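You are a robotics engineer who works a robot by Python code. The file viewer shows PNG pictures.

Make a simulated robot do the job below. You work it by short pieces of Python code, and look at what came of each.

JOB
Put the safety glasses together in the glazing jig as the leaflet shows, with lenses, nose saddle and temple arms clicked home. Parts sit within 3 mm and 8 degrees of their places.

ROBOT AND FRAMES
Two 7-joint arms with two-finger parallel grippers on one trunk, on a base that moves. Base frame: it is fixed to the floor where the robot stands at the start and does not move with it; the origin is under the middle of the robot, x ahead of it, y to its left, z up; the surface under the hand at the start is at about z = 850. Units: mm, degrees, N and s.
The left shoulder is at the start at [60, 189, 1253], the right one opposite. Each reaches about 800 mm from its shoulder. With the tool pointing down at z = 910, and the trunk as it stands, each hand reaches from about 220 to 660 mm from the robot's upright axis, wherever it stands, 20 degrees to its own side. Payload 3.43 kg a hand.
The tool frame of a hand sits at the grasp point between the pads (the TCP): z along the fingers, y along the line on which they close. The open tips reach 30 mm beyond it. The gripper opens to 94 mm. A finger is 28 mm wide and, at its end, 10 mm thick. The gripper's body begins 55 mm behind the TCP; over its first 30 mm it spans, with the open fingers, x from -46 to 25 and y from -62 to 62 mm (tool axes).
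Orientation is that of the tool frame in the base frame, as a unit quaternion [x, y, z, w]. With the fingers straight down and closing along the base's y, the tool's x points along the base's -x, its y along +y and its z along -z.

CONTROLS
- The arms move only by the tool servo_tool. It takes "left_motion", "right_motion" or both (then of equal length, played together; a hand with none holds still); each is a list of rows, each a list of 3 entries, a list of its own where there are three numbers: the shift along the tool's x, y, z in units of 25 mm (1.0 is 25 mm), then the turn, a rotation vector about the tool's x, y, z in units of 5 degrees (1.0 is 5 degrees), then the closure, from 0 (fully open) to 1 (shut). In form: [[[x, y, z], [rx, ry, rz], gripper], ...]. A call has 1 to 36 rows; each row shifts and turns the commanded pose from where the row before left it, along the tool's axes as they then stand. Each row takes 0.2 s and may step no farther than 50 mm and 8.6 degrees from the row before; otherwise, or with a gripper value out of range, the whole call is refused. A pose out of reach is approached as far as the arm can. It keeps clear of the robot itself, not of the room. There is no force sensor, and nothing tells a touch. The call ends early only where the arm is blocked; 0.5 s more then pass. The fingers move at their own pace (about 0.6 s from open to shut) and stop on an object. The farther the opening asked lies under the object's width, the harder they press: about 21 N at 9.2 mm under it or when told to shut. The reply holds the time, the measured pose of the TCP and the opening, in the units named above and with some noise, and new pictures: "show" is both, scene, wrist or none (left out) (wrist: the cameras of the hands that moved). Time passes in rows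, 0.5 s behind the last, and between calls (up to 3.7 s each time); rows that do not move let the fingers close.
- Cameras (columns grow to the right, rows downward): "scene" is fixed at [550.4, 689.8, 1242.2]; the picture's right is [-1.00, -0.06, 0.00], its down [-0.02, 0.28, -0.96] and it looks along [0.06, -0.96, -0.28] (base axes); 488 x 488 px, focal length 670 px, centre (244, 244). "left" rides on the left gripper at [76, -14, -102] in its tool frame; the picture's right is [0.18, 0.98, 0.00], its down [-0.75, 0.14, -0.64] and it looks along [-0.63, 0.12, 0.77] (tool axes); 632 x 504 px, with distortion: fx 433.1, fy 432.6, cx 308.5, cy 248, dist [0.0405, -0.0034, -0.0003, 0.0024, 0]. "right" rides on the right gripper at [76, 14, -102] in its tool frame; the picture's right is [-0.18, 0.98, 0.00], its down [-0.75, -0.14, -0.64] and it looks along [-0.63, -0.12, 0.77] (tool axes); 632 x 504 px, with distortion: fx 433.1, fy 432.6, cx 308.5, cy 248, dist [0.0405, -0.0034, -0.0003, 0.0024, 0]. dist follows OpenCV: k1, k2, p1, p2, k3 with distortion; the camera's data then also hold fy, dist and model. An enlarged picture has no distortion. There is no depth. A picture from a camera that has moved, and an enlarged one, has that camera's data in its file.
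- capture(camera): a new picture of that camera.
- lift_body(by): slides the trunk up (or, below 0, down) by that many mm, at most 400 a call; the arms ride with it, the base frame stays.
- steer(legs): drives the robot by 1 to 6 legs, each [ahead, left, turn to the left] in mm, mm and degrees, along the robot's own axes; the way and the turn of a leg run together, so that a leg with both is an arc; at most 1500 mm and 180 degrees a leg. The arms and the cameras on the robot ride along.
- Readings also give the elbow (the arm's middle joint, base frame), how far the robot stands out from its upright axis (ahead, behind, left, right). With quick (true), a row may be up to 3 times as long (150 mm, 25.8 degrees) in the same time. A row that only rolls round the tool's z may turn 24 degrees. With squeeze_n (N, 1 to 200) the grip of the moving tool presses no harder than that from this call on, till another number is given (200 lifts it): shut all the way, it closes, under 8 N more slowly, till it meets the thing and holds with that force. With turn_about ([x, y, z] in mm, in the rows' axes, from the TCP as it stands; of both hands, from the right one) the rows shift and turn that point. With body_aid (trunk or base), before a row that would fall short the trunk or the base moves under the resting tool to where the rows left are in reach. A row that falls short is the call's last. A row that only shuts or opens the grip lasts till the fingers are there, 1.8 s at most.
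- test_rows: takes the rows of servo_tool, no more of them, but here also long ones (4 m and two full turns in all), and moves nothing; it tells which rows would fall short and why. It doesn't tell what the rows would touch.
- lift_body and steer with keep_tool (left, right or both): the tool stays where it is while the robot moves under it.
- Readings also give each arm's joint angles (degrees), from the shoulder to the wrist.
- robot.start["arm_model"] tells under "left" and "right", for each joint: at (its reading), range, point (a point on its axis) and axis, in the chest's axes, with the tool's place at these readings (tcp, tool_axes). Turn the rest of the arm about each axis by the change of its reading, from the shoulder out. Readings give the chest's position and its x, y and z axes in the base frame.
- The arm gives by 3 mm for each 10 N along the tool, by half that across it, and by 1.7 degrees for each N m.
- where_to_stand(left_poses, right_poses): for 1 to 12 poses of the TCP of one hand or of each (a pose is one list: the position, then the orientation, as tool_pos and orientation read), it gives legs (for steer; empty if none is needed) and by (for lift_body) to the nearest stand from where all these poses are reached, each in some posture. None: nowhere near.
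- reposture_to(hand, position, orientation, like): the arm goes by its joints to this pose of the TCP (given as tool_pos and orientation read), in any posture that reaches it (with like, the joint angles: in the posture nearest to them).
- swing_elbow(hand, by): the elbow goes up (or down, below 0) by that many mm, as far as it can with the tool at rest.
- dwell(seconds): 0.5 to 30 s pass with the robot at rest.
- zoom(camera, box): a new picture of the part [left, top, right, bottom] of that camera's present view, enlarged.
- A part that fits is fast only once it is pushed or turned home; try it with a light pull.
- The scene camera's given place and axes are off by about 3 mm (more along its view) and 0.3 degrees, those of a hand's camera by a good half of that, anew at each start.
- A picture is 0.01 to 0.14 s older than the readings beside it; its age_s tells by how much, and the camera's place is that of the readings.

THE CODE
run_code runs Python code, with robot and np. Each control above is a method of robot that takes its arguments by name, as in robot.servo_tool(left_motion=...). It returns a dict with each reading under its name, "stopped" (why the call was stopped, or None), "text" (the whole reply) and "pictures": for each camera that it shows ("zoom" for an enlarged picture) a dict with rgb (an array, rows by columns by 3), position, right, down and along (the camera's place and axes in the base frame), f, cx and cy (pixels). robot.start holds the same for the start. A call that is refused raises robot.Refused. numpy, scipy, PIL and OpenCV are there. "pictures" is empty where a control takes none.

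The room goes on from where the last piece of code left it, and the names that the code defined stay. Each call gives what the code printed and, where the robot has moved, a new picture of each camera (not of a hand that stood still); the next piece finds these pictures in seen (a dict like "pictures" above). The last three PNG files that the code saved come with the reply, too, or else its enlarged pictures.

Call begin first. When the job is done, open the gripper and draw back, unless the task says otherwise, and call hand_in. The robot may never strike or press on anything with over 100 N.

Request:
begin()

```text
The code runs in /workdir/runs/start0.
time: 0.0
left_tool_pos: [365.9, 193.8, 1098.5]
left_orientation: [0.0, 1.0, 0.0, -0.001]
left_width: 94.0
left_joint angles: [0.9, 9.8, 23.3, 117.8, 0.0, 29.1, -0.9]
left_elbow: [203.2, 190.7, 1524.7]
right_tool_pos: [317.4, -150.7, 1092.8]
right_orientation: [0.0, 1.0, -0.001, 0.0]
right_width: 94.2
right_joint angles: [-8.8, 9.4, 16.5, 132.4, 0.0, 21.6, 8.8]
right_elbow: [187.6, -169.6, 1536.9]
trunk travel left (down, up): [-825.0, 165.0]
robot x, y, heading: [-0.0, -1.3, -0.1]
stands out: [412.0, 230.0, 256.0, 263.0]
chest position: [0.4, 1.1, 1252.9]
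chest axes: [[1.0, 0.0, -0.0011], [0.0, 1.0, -0.0001], [0.0011, 0.0001, 1.0]]
at 0 s; pictures: scene, right, left
```

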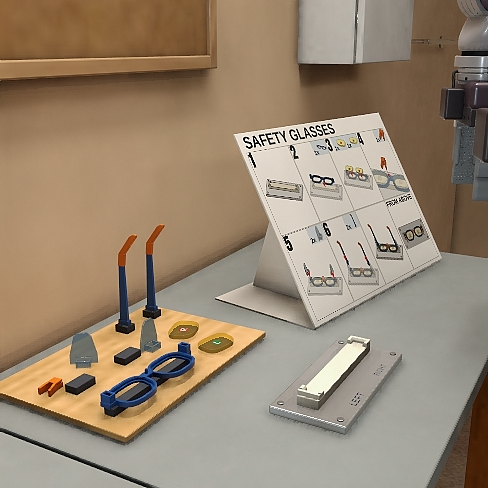

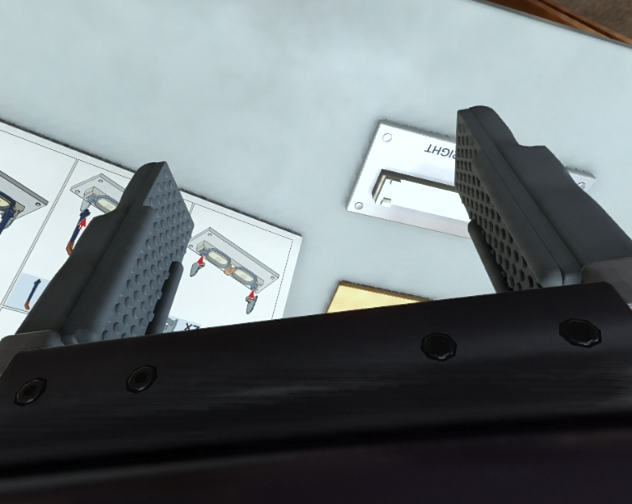

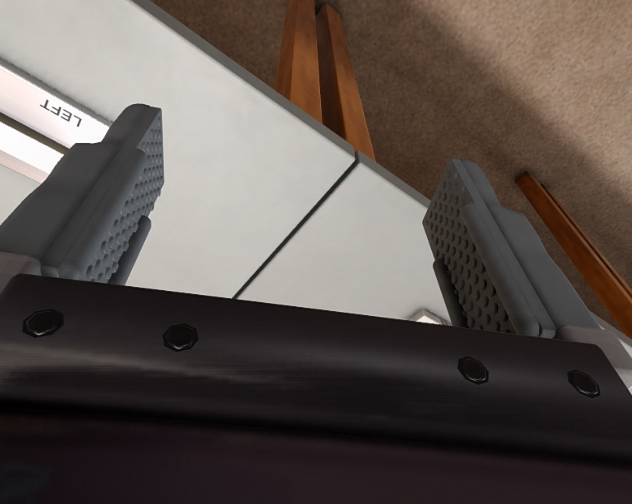

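```python
from PIL import Image
import cv2
print(robot.start.keys())
def save(p,name):
    Image.fromarray(np.asarray(p['rgb']).astype(np.uint8)).save(name)
r=robot.zoom(camera='scene',box=[230,105,450,335])
print(r['text'])
p=r['pictures']['zoom']; print(p['rgb'].shape,{k:v for k,v in p.items() if k!='rgb'})
save(p,'a.png')
r=robot.zoom(camera='scene',box=[0,215,275,450]); save(r['pictures']['zoom'],'b.png')
r=robot.zoom(camera='scene',box=[260,310,410,450]); save(r['pictures']['zoom'],'c.png')
print(robot.start['arm_model'])
```

```text
dict_keys(['stopped', 'text', 'time', 'left_tool_pos', 'left_orientation', 'left_width', 'left_joint angles', 'left_elbow', 'right_tool_pos', 'right_orientation', 'right_width', 'right_joint angles', 'right_elbow', 'trunk travel left (down, up)', 'robot x, y, heading', 'stands out', 'chest position', 'chest axes', 'pictures', 'arm_model'])
2.12 times; it has an f, cx and cy of its own
(488, 488, 3) {'position': array([ 550.4,  689.8, 1242.2]), 'right': array([-0.998 , -0.0626,  0.    ]), 'down': array([-0.0178,  0.2837, -0.9587]), 'along': array([ 0.06  , -0.9569, -0.2843]), 'f': 1422.4, 'cx': 40.3, 'cy': 294.9, 'age_s': 0.111}
{'left': {'at': [0.93, 9.84, 23.3, 117.81, -0.01, 29.05, -0.92], 'range': [[-129.0, 129.0], [-18.0, 155.0], [-26.0, 95.0], [2.0, 147.0], [-164.0, 164.0], [-115.0, 55.0], [-172.0, 172.0]], 'point': [[58.7, 188.7, -99.5], [58.6, 188.7, 0.5], [85.6, 189.1, 156.9], [201.3, 191.0, 271.0], [273.7, 192.1, 212.3], [363.1, 193.6, 51.6], [363.2, 193.6, -18.4]], 'axis': [[-0.0011, -0.0001, 1.0], [-0.0162, 0.9999, 0.0001], [-0.0162, 0.9999, 0.0001], [-0.0162, 0.9999, 0.0001], [-0.4865, -0.008, 0.8737], [-0.016, 0.9999, 0.0002], [-0.0011, -0.0002, 1.0]], 'slides': [False, False, False, False, False, False, False], 'tcp': [363.4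, 193.6, -153.4], 'tool_axes': [[-1.0, 0.0, -0.0011], [0.0, 1.0, 0.0002], [0.0011, 0.0002, -1.0]]}, 'right': {'at': [-8.76, 9.42, 16.54, 132.43, -0.01, 21.6, 8.77], 'range': [[-129.0, 129.0], [-18.0, 155.0], [-26.0, 95.0], [2.0, 147.0], [-164.0, 164.0], [-115.0, 55.0], [-172.0, 172.0]], 'point': [[58.7, -189.0, -99.6], [58.6, -189.0, 0.4], [84.2, -185.0, 157.1], [183.5, -169.7, 284.7], [247.0, -160.0, 217.1], [314.1, -149.6, 46.2], [314.2, -149.6, -23.8]], 'axis': [[0.0011, 0.0001, -1.0], [-0.1523, 0.9883, 0.0], [-0.1523, 0.9883, 0.0], [-0.1523, 0.9883, 0.0], [0.365, 0.0562, -0.9293], [-0.1525, 0.9883, -0.0001], [0.0012, 0.0, -1.0]], 'slides': [False, False, False, False, False, False, False], 'tcp': [314.3, -149.6, -158.8], 'tool_axes': [[-1.0, 0.0, -0.0012], [0.0, 1.0, 0.0], [0.0012, 0.0, -1.0]]}}
at 0 s; pictures: a.png, b.png, c.png
```

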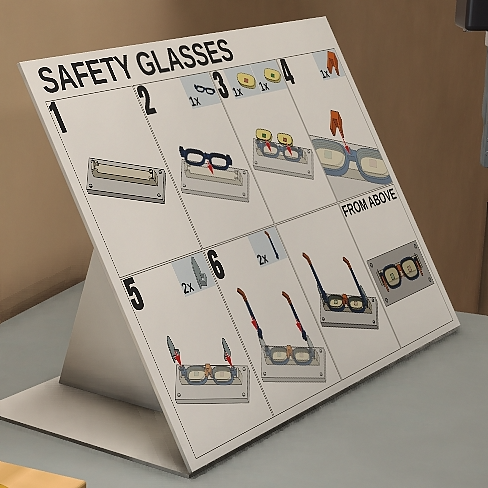

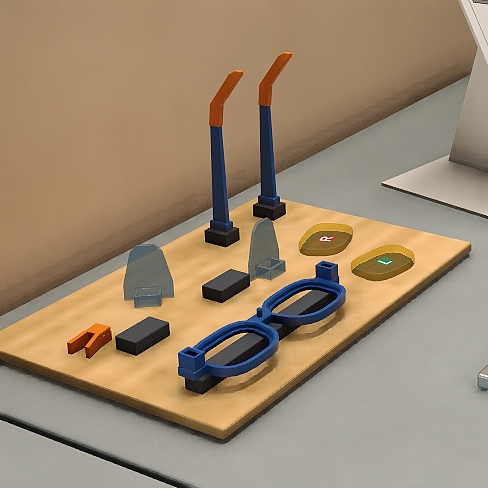

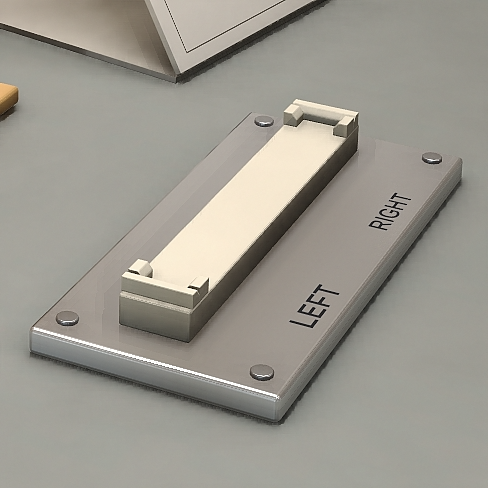

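```python
def Z(cam,box,name,scale=2):
    r=robot.zoom(camera=cam,box=box); p=r['pictures']['zoom']
    im=Image.fromarray(np.asarray(p['rgb']).astype(np.uint8))
    if scale!=1: im=im.resize((int(im.width*scale),int(im.height*scale)),Image.LANCZOS)
    im.save(name); return p
Z('scene',[255,135,345,225],'a.png')
Z('scene',[330,120,420,210],'b.png')
Z('scene',[290,215,380,305],'c.png')
```

```text
at 0 s; pictures: a.png, b.png, c.png
```

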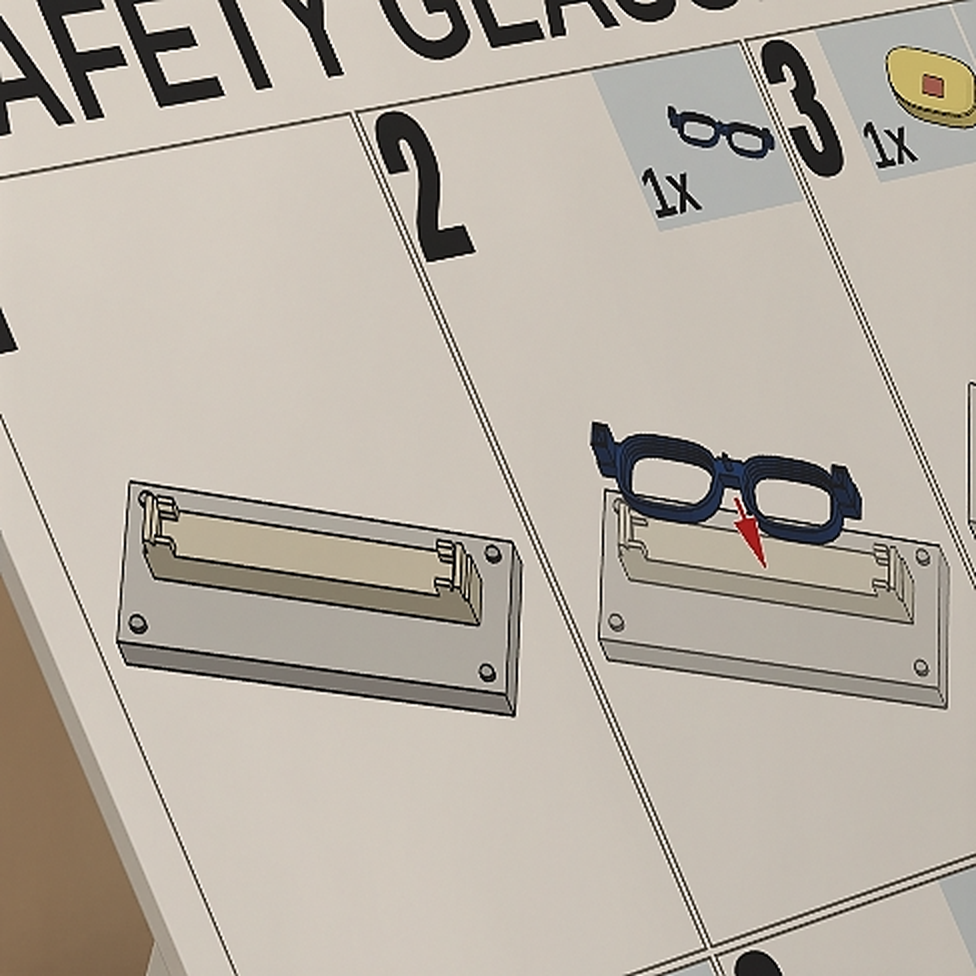

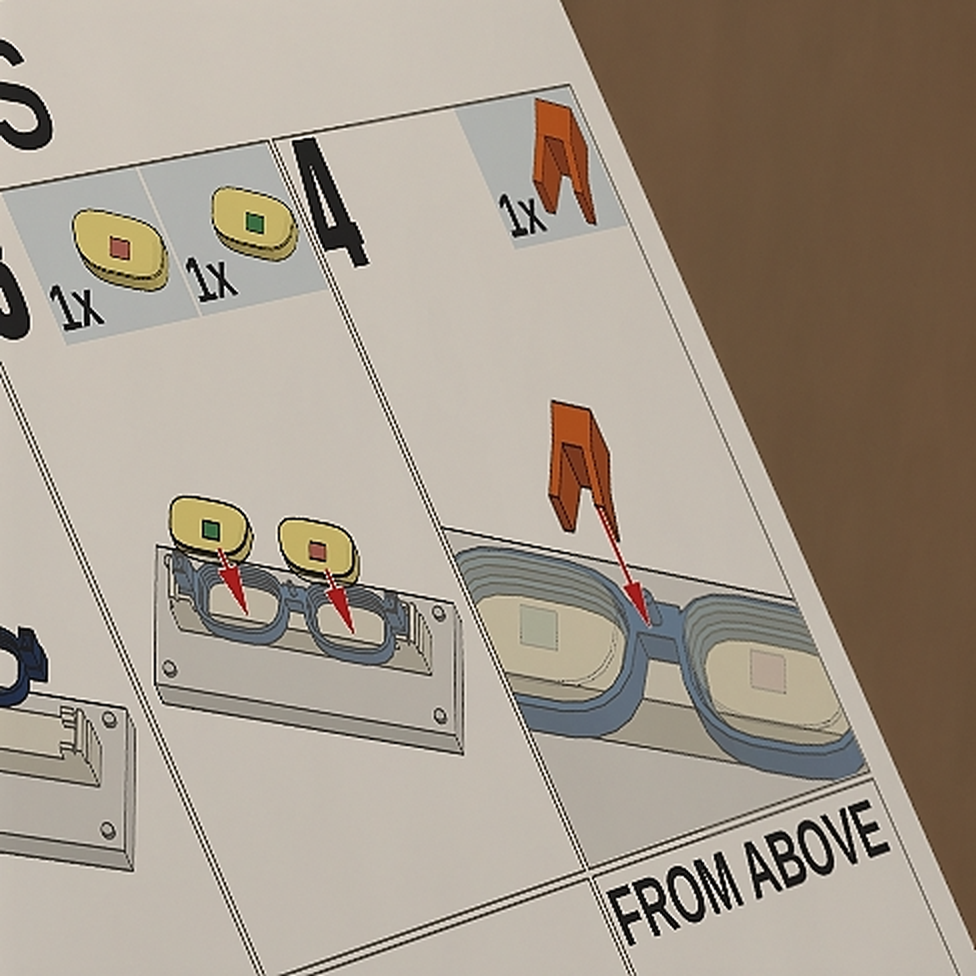

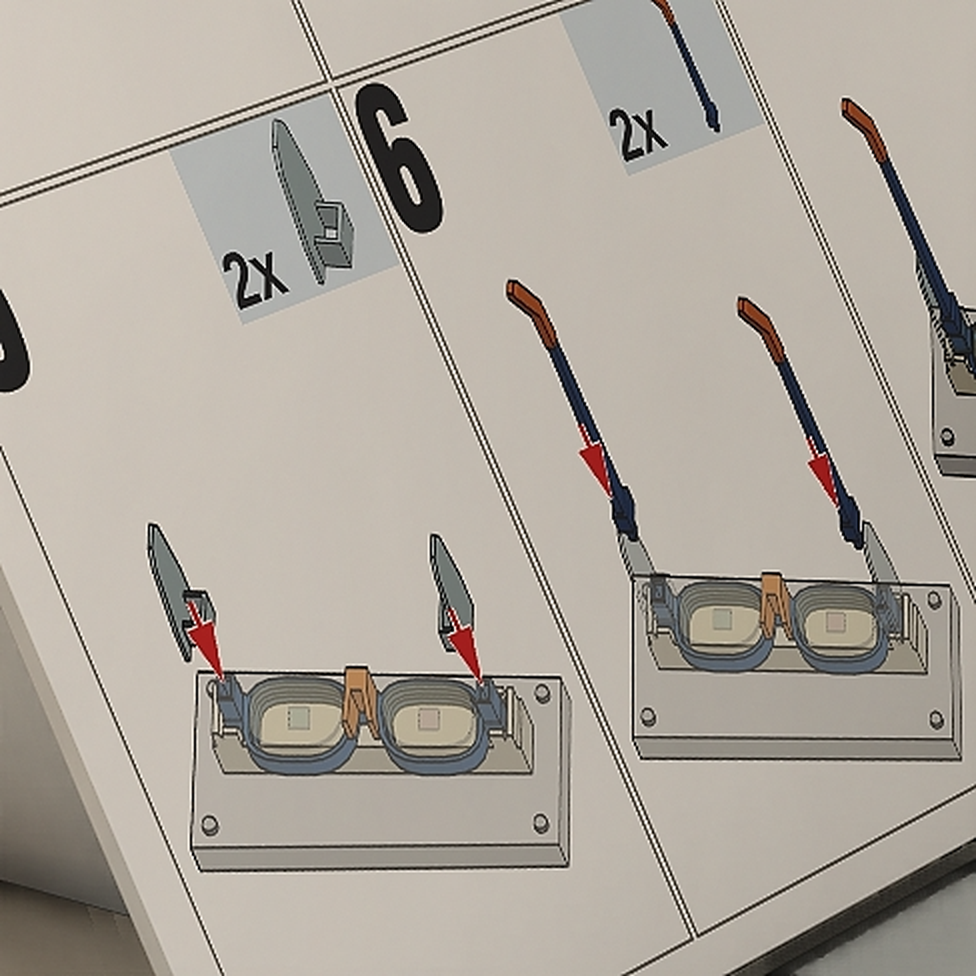

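```python
Z('scene',[355,195,440,280],'a.png')
Z('scene',[30,320,130,420],'b.png')
Z('scene',[100,280,240,420],'c.png')
```

```text
at 0 s; pictures: a.png, b.png, c.png
```

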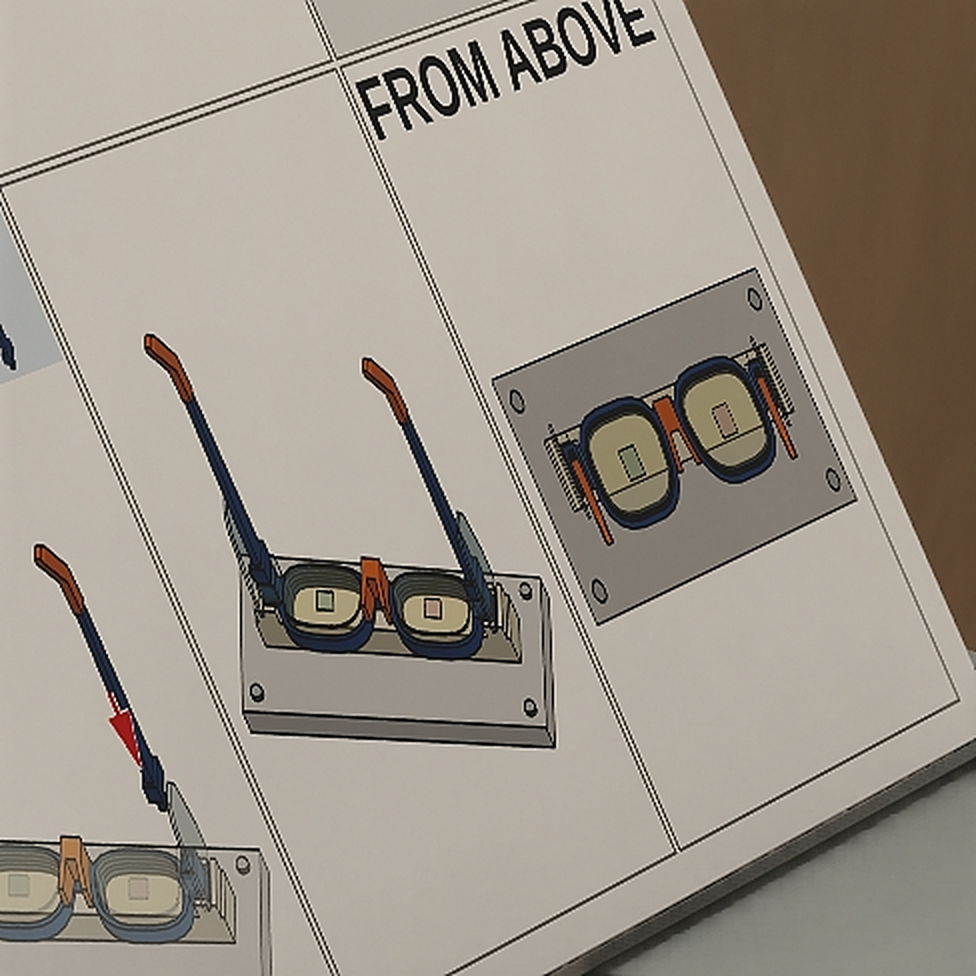

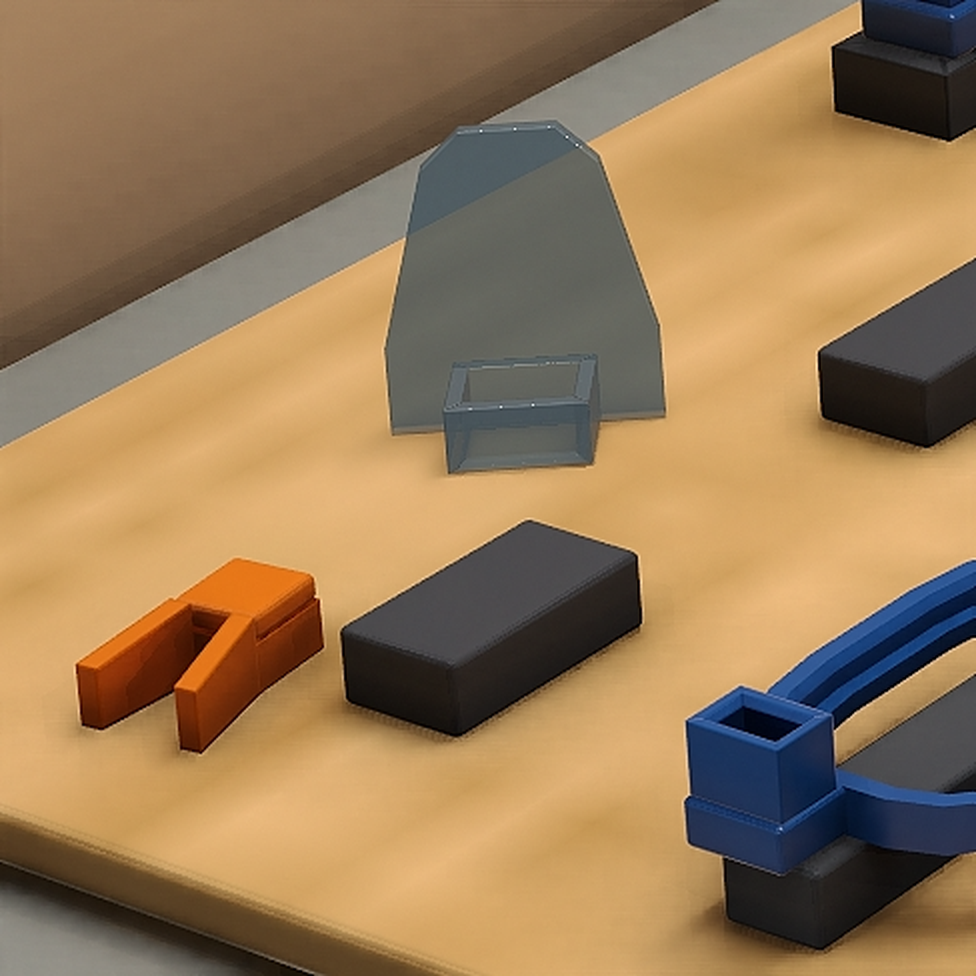

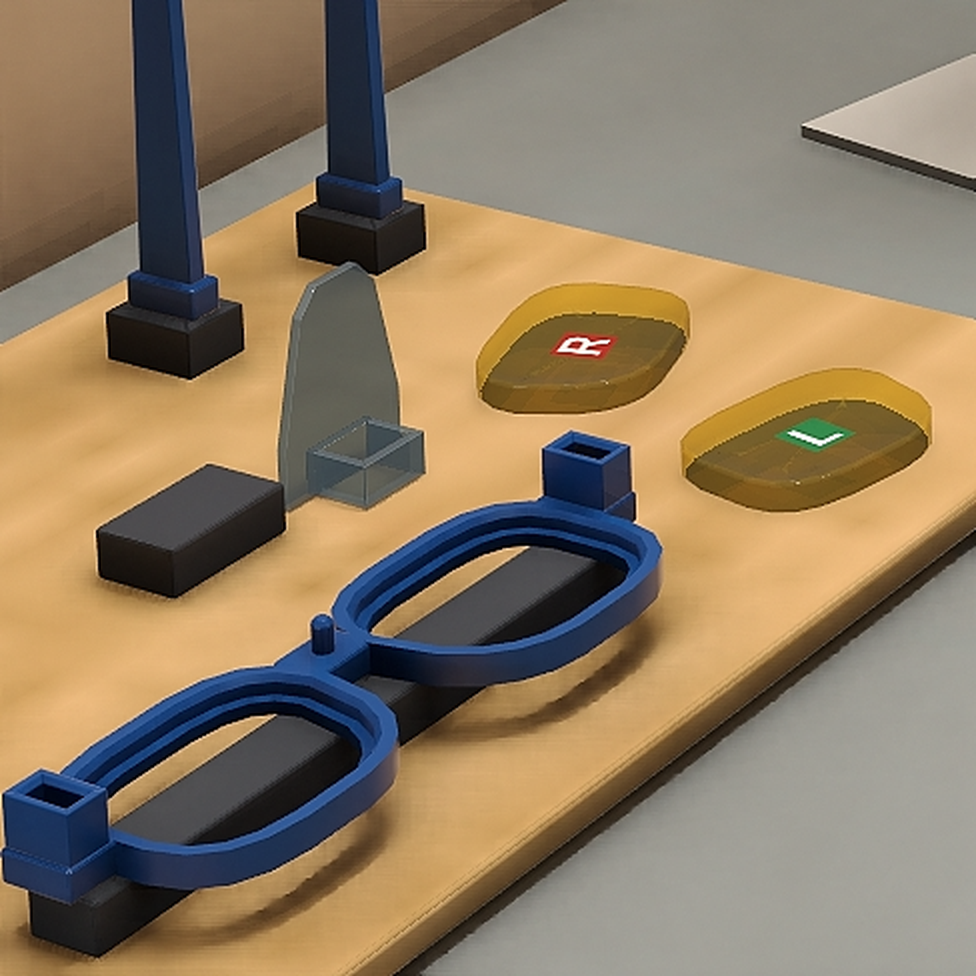

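```python
from scipy.spatial.transform import Rotation as Rot
np.set_printoptions(precision=2,suppress=True,linewidth=150)
S0=robot.start['pictures']['scene']
print({k:v for k,v in robot.start['pictures']['left'].items() if k!='rgb'})
def ray(p,u,v):
    if 'dist' in p and p.get('dist') is not None:
        K=np.array([[p['f'],0,p['cx']],[0,p.get('fy',p['f']),p['cy']],[0,0,1]])
        x,y=cv2.undistortPoints(np.array([[[u,v]]],float),K,np.array(p['dist'],float))[0,0]
    else:
        x=(u-p['cx'])/p['f']; y=(v-p['cy'])/p.get('fy',p['f'])
    d=np.array(p['along'])+x*np.array(p['right'])+y*np.array(p['down'])
    return np.array(p['position'],float),d/np.linalg.norm(d)
def hit(p,u,v,z):
    o,d=ray(p,u,v); return o+d*(z-o[2])/d[2]
def proj(p,X):
    X=np.atleast_2d(np.array(X,float))-np.array(p['position'])
    c=np.stack([X@np.array(p['right']),X@np.array(p['down']),X@np.array(p['along'])],1)
    x=c[:,0]/c[:,2]; y=c[:,1]/c[:,2]
    if 'dist' in p and p.get('dist') is not None:
        k1,k2,p1,p2,k3=p['dist']; r2=x*x+y*y; s=1+k1*r2+k2*r2*r2+k3*r2**3
        x,y=x*s+2*p1*x*y+p2*(r2+2*x*x), y*s+p1*(r2+2*y*y)+2*p2*x*y
    return np.stack([p['f']*x+p['cx'],p.get('fy',p['f'])*y+p['cy']],1)
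def tri(obs):
    A=np.zeros((3,3));b=np.zeros(3);rs=[]
    for p,u,v in obs:
        o,d=ray(p,u,v);M=np.eye(3)-np.outer(d,d);A+=M;b+=M@o;rs.append((o,M))
    X=np.linalg.solve(A,b)
    return X,[round(float(np.linalg.norm(M@(X-o))),2) for o,M in rs]
for n,(u,v,z) in dict(jigA=(270,412,850),jigB=(345,434,850),jigC=(402,360,850),trayA=(127,443,850),trayB=(265,338,850),trayC=(0,398,850),frameL=(107,395,880),frameR=(184,346,880),saddle=(50,385,862),sh1=(83,367,858),sh2=(150,350,858),lensR=(184,329,866),lensL=(216,341,866),arm1=(125,332,858),arm2=(152,317,858),leafA=(314,329,850),leafB=(441,260,850),leafC=(215,299,850)).items():
    print(n,hit(S0,u,v,z))
```

```text
{'position': array([ 289. ,  179.2, 1200.2]), 'right': array([-0.18,  0.98,  0.  ]), 'down': array([0.75, 0.14, 0.64]), 'along': array([ 0.63,  0.12, -0.77]), 'f': 433.1, 'cx': 308.5, 'cy': 248.0, 'fy': 432.6, 'dist': array([ 0.04, -0.  , -0.  ,  0.  ,  0.  ]), 'model': 'radial', 'age_s': 0.103}
jigA [562.99  25.67 850.  ]
jigB [483.11  64.88 850.  ]
jigC [ 395.08 -113.94  850.  ]
trayA [708.2   95.68 850.  ]
trayB [ 574.98 -171.06  850.  ]
trayC [876.23  14.31 850.  ]
frameL [738.61  52.48 880.  ]
frameR [673.85 -74.85 880.  ]
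saddle [820.38   1.97 862.  ]
sh1 [797.86 -53.07 858.  ]
sh2 [ 724.15 -106.36  858.  ]
lensR [ 686.72 -158.65  866.  ]
lensL [ 638.54 -122.37  866.  ]
arm1 [ 770.36 -161.28  858.  ]
arm2 [ 743.16 -217.01  858.  ]
leafA [ 505.5  -206.46  850.  ]
leafB [ 252.03 -546.79  850.  ]
leafC [ 660.31 -316.13  850.  ]
at 0 s; pictures: none, as the robot has not moved
```

```python
for u,v in [(488,353),(470,392),(428,487)]: print(hit(S0,u,v,850))
L0=robot.start['pictures']['left']; R0=robot.start['pictures']['right']
for u,v in [(135,0),(360,155),(430,200)]: print('L',hit(L0,u,v,850))
for u,v in [(480,0),(630,45)]: print('R',hit(R0,u,v,850))
print(tri([(S0,402,358),(R0,381,121)]))
print(tri([(S0,265,334),(R0,340,281)]))
print(tri([(S0,314,328),(R0,302,235)]))
Z('scene',[368,200,488,488],'a.png',1.5)
Z('left',[200,0,632,330],'b.png',1.5)
```

```text
[ 277.64 -142.01  850.  ]
[328.68 -34.09 850.  ]
[413.6  148.96 850.  ]
L [374.83  71.   850.  ]
L [461.41 258.54 850.  ]
L [495.5  336.86 850.  ]
R [325.05 -30.2  850.  ]
R [376.68  77.75 850.  ]
(array([ 396.62, -104.37,  857.2 ]), [0.52, 0.52])
(array([ 572.99, -162.74,  857.61]), [2.71, 2.71])
(array([ 504.2 , -191.44,  856.02]), [2.81, 2.81])
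at 0 s; pictures: a.png, b.png
```

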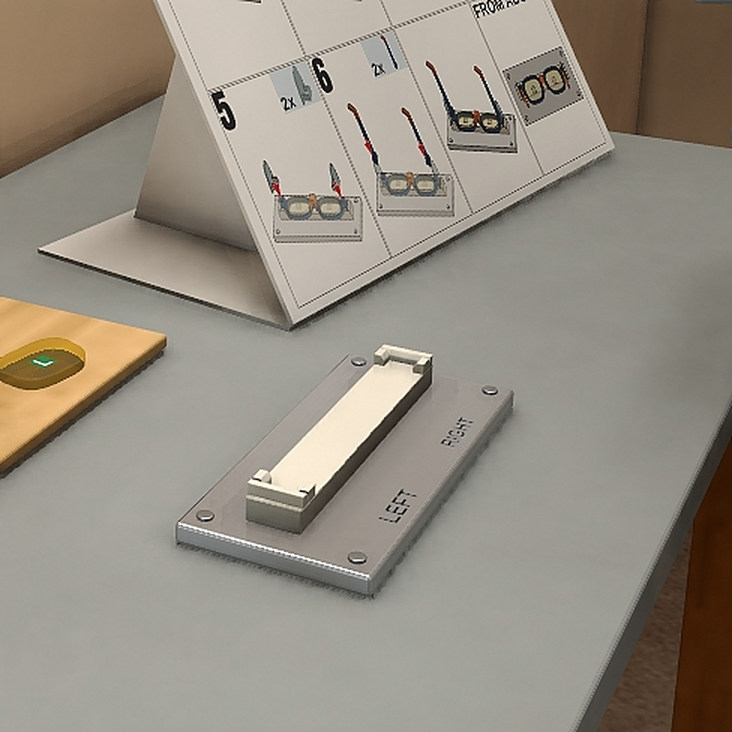

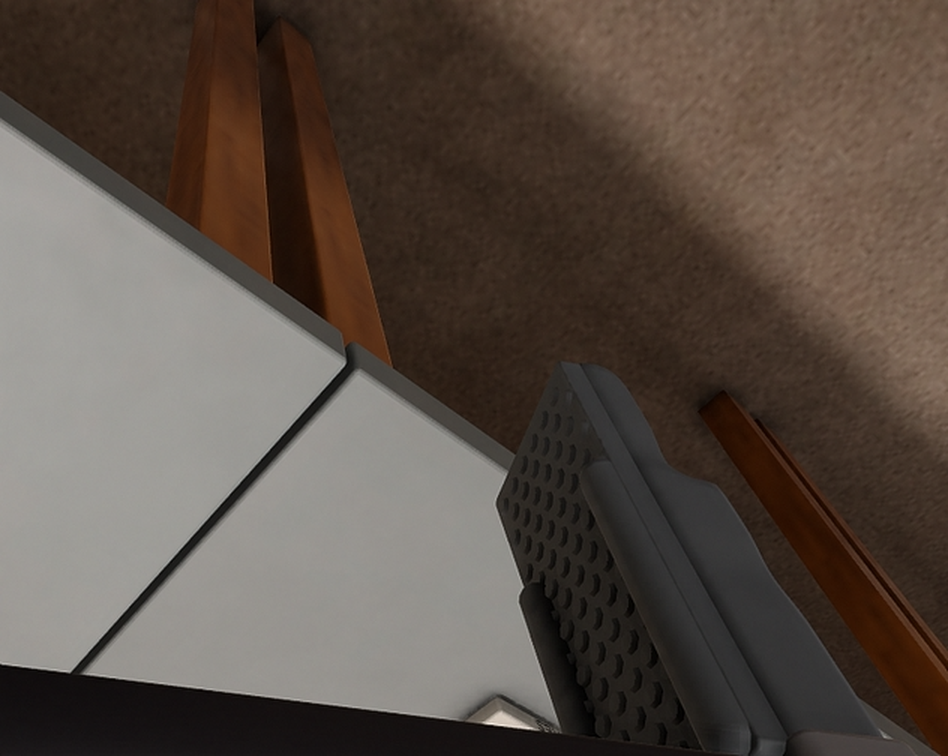

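```python
ST={'last':robot.start}
GR={'left':0.0,'right':0.0}
def upd(r):
    if 'left_tool_pos' in r: ST['last']=r
    if r.get('stopped'): print('STOPPED:',r['stopped'])
    return r
def pose(h,r=None):
    r=r or ST['last']
    return np.array(r[h+'_tool_pos'],float),Rot.from_quat(r[h+'_orientation'])
RD=Rot.from_quat([0,1,0,0])
def ori(yaw,tilt=0,roll=0):
    # yaw about base z; tilt>0: fingers point outward (away from the camera side)
    return Rot.from_euler('z',yaw,degrees=True)*Rot.from_euler('y',-tilt,degrees=True)*Rot.from_euler('x',roll,degrees=True)*RD
def rows_between(p0,R0,p1,R1,g,step=25,rstep=7,nmin=1):
    rv=(R0.inv()*R1).as_rotvec(degrees=True)
    n=int(max(nmin,np.ceil(np.linalg.norm(p1-p0)/step),np.ceil(np.linalg.norm(rv)/rstep)))
    rows=[];R=R0
    for i in range(n):
        d=R.inv().apply((p1-p0)/n)
        rows.append([[float(x) for x in d/25],[float(x) for x in rv/n/5],float(g)])
        R=R*Rot.from_rotvec(rv/n,degrees=True)
    return rows
def play(h,rows,**kw):
    r=None
    for i in range(0,len(rows),36):
        r=upd(robot.servo_tool(**{h+'_motion':rows[i:i+36]},**kw))
        if r.get('stopped'): break
    return r
p,R=pose('left')
rows=rows_between(p,R,np.array([330,260,1120.]),ori(150),0)
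print(robot.test_rows(left_motion=rows)['text'])
rows=rows_between(p,R,np.array([330,260,1120.]),ori(-150),0)
print(robot.test_rows(left_motion=rows)['text'])
for i in range(4):
    r=robot.dwell(seconds=0.5); print(r['left_tool_pos'],r['left_orientation'],r['right_tool_pos'],r['robot x, y, heading'])
print(robot.capture(camera='left').keys())
```

```text
every row is in reach
every row is in reach
[366.1, 193.9, 1098.7] [0.0, 1.0, 0.0, -0.001] [317.7, -150.7, 1093.1] [-0.0, -1.3, -0.1]
[366.1, 193.9, 1098.7] [0.0, 1.0, 0.0, -0.001] [317.6, -150.7, 1093.1] [-0.0, -1.3, -0.1]
[366.1, 193.9, 1098.6] [0.0, 1.0, 0.0, -0.001] [317.6, -150.7, 1093.1] [-0.0, -1.3, -0.1]
[366.1, 193.9, 1098.7] [0.0, 1.0, 0.0, -0.001] [317.6, -150.7, 1093.1] [-0.0, -1.3, -0.1]
dict_keys(['stopped', 'text', 'taken', 'pictures'])
at 2 s; pictures: scene
```

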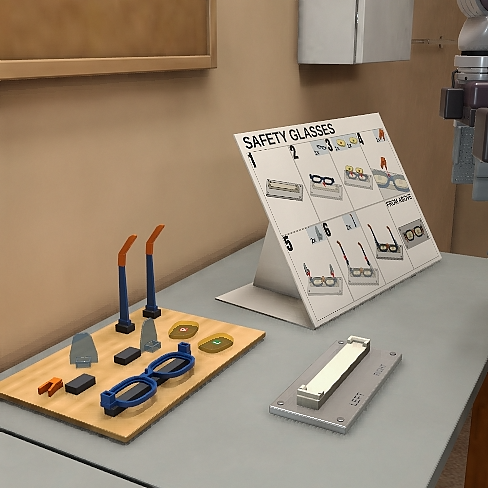

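```python
CMD={h:pose(h) for h in ('left','right')}
def go(h,p=None,R=None,g=None,step=25,rstep=7,nmin=1,**kw):
    p0,R0=CMD[h]
    p=p0 if p is None else np.array(p,float); R=R0 if R is None else R
    if g is not None: GR[h]=g
    rows=rows_between(p0,R0,p,R,GR[h],step,rstep,nmin)
    r=play(h,rows,**kw)
    CMD[h]=(p,R)
    pm,Rm=pose(h)
    print(h,'at',pm,'err',pm-p,'rot err',(Rm*R.inv()).as_rotvec(degrees=True),'w',r[h+'_width'])
    return r
r=go('left',[330,240,1120],ori(-140))
print(r['text'])
```

```text
left at [ 328.3  239.6 1120.2] err [-1.7 -0.4  0.2] rot err [0.32 0.12 0.24] w 94.0
time: 7.2
left_tool_pos: [328.3, 239.6, 1120.2]
left_orientation: [0.939, 0.344, 0.0, -0.003]
left_width: 94.0
left_joint angles: [10.5, 1.9, 23.4, 124.1, -0.6, 30.7, -149.8]
left_elbow: [164.3, 210.0, 1538.1]
right_tool_pos: [317.5, -150.5, 1093.2]
right_orientation: [0.0, 1.0, -0.001, 0.0]
right_width: 94.2
right_joint angles: [-8.8, 9.4, 16.5, 132.4, 0.0, 21.8, 8.8]
right_elbow: [187.6, -169.6, 1536.9]
left joints allow a turn about the tool's z of: [20.0, -320.0]
trunk travel left (down, up): [-825.0, 165.0]
robot x, y, heading: [-0.0, -1.3, -0.1]
stands out: [402.0, 230.0, 326.0, 263.0]
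chest position: [0.2, 1.2, 1252.9]
chest axes: [[1.0, 0.0, -0.0009], [0.0, 1.0, -0.0003], [0.0009, 0.0003, 1.0]]
at 7 s; pictures: scene, left
```

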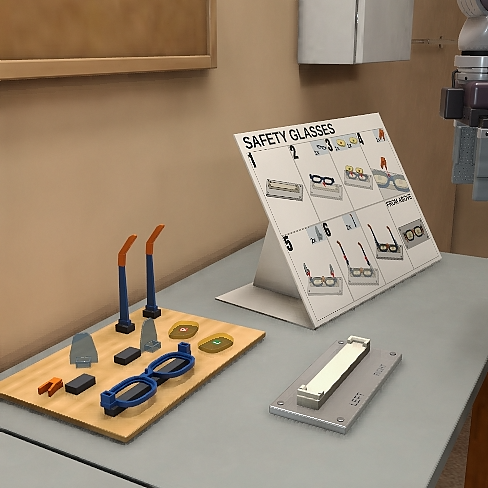

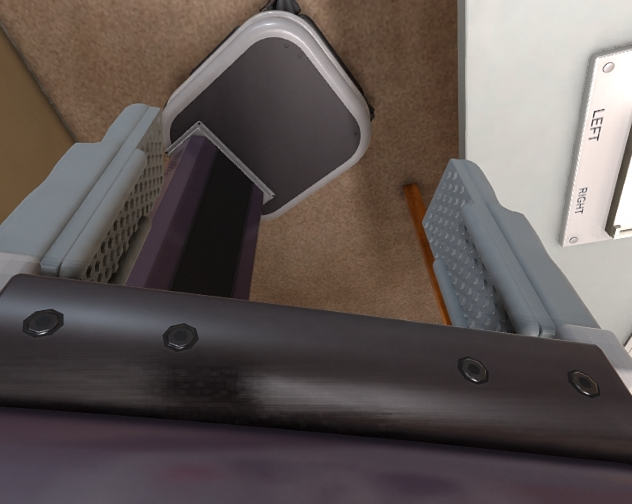

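```python
P=seen['left']
TH=np.radians(-25); en=np.array([np.cos(TH),np.sin(TH),0]); el=np.array([-np.sin(TH),np.cos(TH),0])
def nl(X): X=np.array(X); return np.array([X@en,X@el,X[2]])
def W(n,l,z): return n*en+l*el+np.array([0,0,z])
print('right leg',nl(hit(P,412,185,0)))
for z in (200,250,300): print(z,hit(P,200,122,z),hit(P,273,195,z),hit(P,275,15,z),hit(P,372,140,z))
for u,v in [(300,0),(327,12),(525,175)]: print('legs',nl(hit(L0,u,v,0)))
print('junction',nl(hit(L0,358,157,850)))
for u,v in [(465,0),(467,150)]: print('edge',nl(hit(P,u,v,850)))
print('thing',nl(hit(L0,420,310,860)))
```

```text
right leg [ 352.47 -379.23    0.  ]
200 [-118.32  124.22  200.  ] [-121.45 -147.01  200.  ] [183.06 181.95 200.  ] [ 184.45 -183.41  200.  ]
250 [-94.1  132.84 250.  ] [ -97.07 -125.13  250.  ] [192.55 187.75 250.  ] [ 193.87 -159.75  250.  ]
300 [-69.88 141.46 300.  ] [ -72.7  -103.26  300.  ] [202.04 193.55 300.  ] [ 203.29 -136.09  300.  ]
legs [375.59 395.42   0.  ]
legs [357.95 464.14   0.  ]
legs [ 363.2 1245.2    0. ]
junction [311.46 429.13 850.  ]
edge [309.51 336.43 850.  ]
edge [309.78 210.11 850.  ]
thing [417.48 609.25 860.  ]
at 7 s; pictures: none, as the robot has not moved
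```

```python
r=go('left',[330,190,1140],ori(0))
r=go('right',[230,-250,1140],ori(0))
print(r['text'])
```

```text
left at [ 327.9  189.7 1140.7] err [-2.1 -0.3  0.7] rot err [0.23 0.   0.  ] w 94.0
right at [ 225.7 -246.7 1139. ] err [-4.3  3.3 -1. ] rot err [0.23 0.   0.  ] w 94.2
time: 13.4
left_tool_pos: [327.2, 188.7, 1141.0]
left_orientation: [0.002, 1.0, 0.002, 0.001]
left_width: 94.0
left_joint angles: [0.1, -1.7, 21.7, 124.7, -0.2, 35.3, -0.2]
left_elbow: [144.3, 187.2, 1546.3]
right_tool_pos: [225.7, -246.7, 1139.0]
right_orientation: [0.0, 1.0, 0.002, 0.0]
right_width: 94.2
right_joint angles: [19.7, -10.5, 13.3, 147.7, 0.4, 29.4, -20.1]
right_elbow: [73.6, -194.4, 1565.9]
right joints allow a turn about the tool's z of: [190.0, -150.0]
trunk travel left (down, up): [-825.0, 165.0]
robot x, y, heading: [-0.0, -1.3, -0.1]
stands out: [373.0, 230.0, 254.0, 310.0]
chest position: [0.6, -0.5, 1251.6]
chest axes: [[1.0, 0.0001, 0.0], [-0.0001, 1.0, 0.0001], [0.0, -0.0001, 1.0]]
at 13 s; pictures: scene, right, left
```

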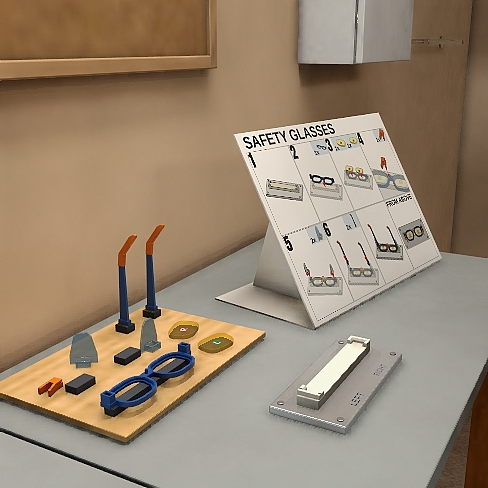

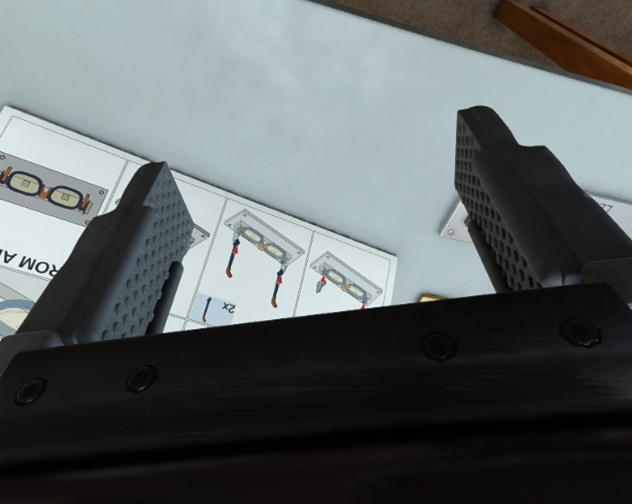

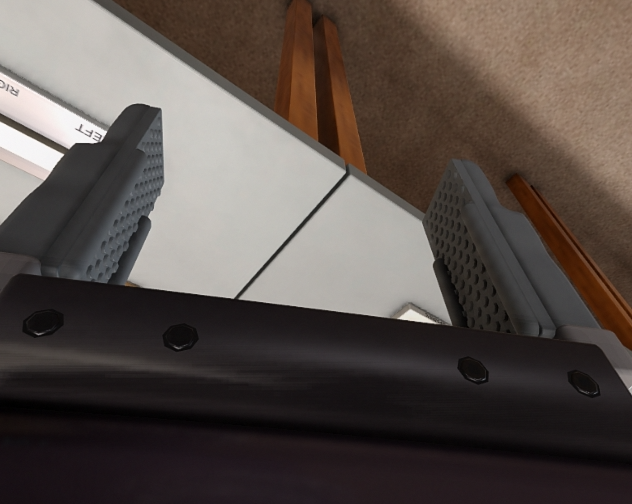

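```python
r=upd(robot.steer(legs=[[0,0,-25],[170,45,0]]))
print(r['text'])
CMD={h:pose(h) for h in ('left','right')}
x,y,hd=r['robot x, y, heading']; print(nl([x,y,0]))
```

```text
time: 16.8
left_tool_pos: [549.4, 1.8, 1141.1]
left_orientation: [0.22, 0.976, 0.001, 0.001]
left_width: 94.0
left_joint angles: [0.2, -1.7, 21.6, 124.7, -0.3, 35.3, -0.2]
left_elbow: [382.8, 80.1, 1549.0]
right_tool_pos: [272.4, -353.9, 1139.0]
right_orientation: [0.219, 0.976, 0.0, -0.002]
right_width: 94.2
right_joint angles: [19.6, -10.4, 13.3, 147.6, -0.1, 29.6, -19.5]
right_elbow: [157.8, -238.9, 1561.5]
trunk travel left (down, up): [-823.0, 167.0]
robot x, y, heading: [169.5, -33.5, -25.4]
stands out: [373.0, 265.0, 265.0, 311.0]
chest position: [173.5, -31.7, 1249.7]
chest axes: [[0.905, -0.4255, -0.0003], [0.4255, 0.905, 0.0001], [0.0002, -0.0002, 1.0]]
[167.78  41.27   0.  ]
at 17 s; pictures: scene, right, left
```

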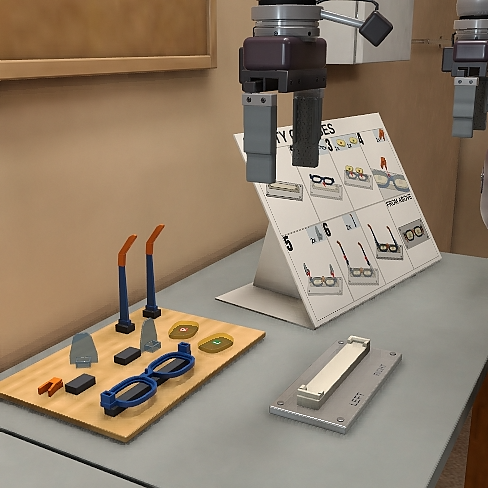

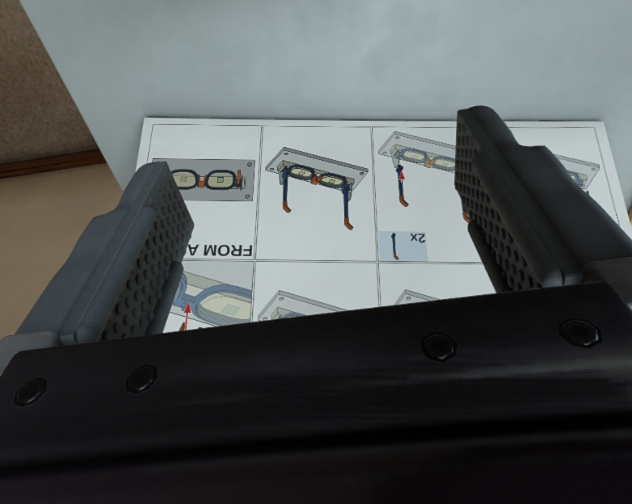

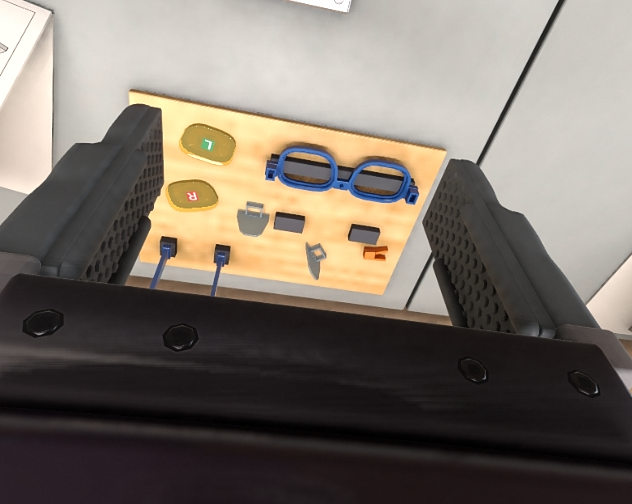

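```python
def ZR(cam,box,name,scale=1.5,rot=True):
    r=robot.zoom(camera=cam,box=box); p=r['pictures']['zoom']
    im=Image.fromarray(np.asarray(p['rgb']).astype(np.uint8))
    if rot: im=im.rotate(180)
    if scale!=1: im=im.resize((int(im.width*scale),int(im.height*scale)),Image.LANCZOS)
    im.save(name); return p
p=ZR('right',[160,135,265,220],'a.png',2); print(p['rgb'].shape,p['f'])
ZR('right',[265,135,380,240],'b.png',2)
ZR('left',[140,80,440,310],'c.png',2);
```

```text
(504, 632, 3) 2574.5
at 17 s; pictures: a.png, b.png, c.png
```

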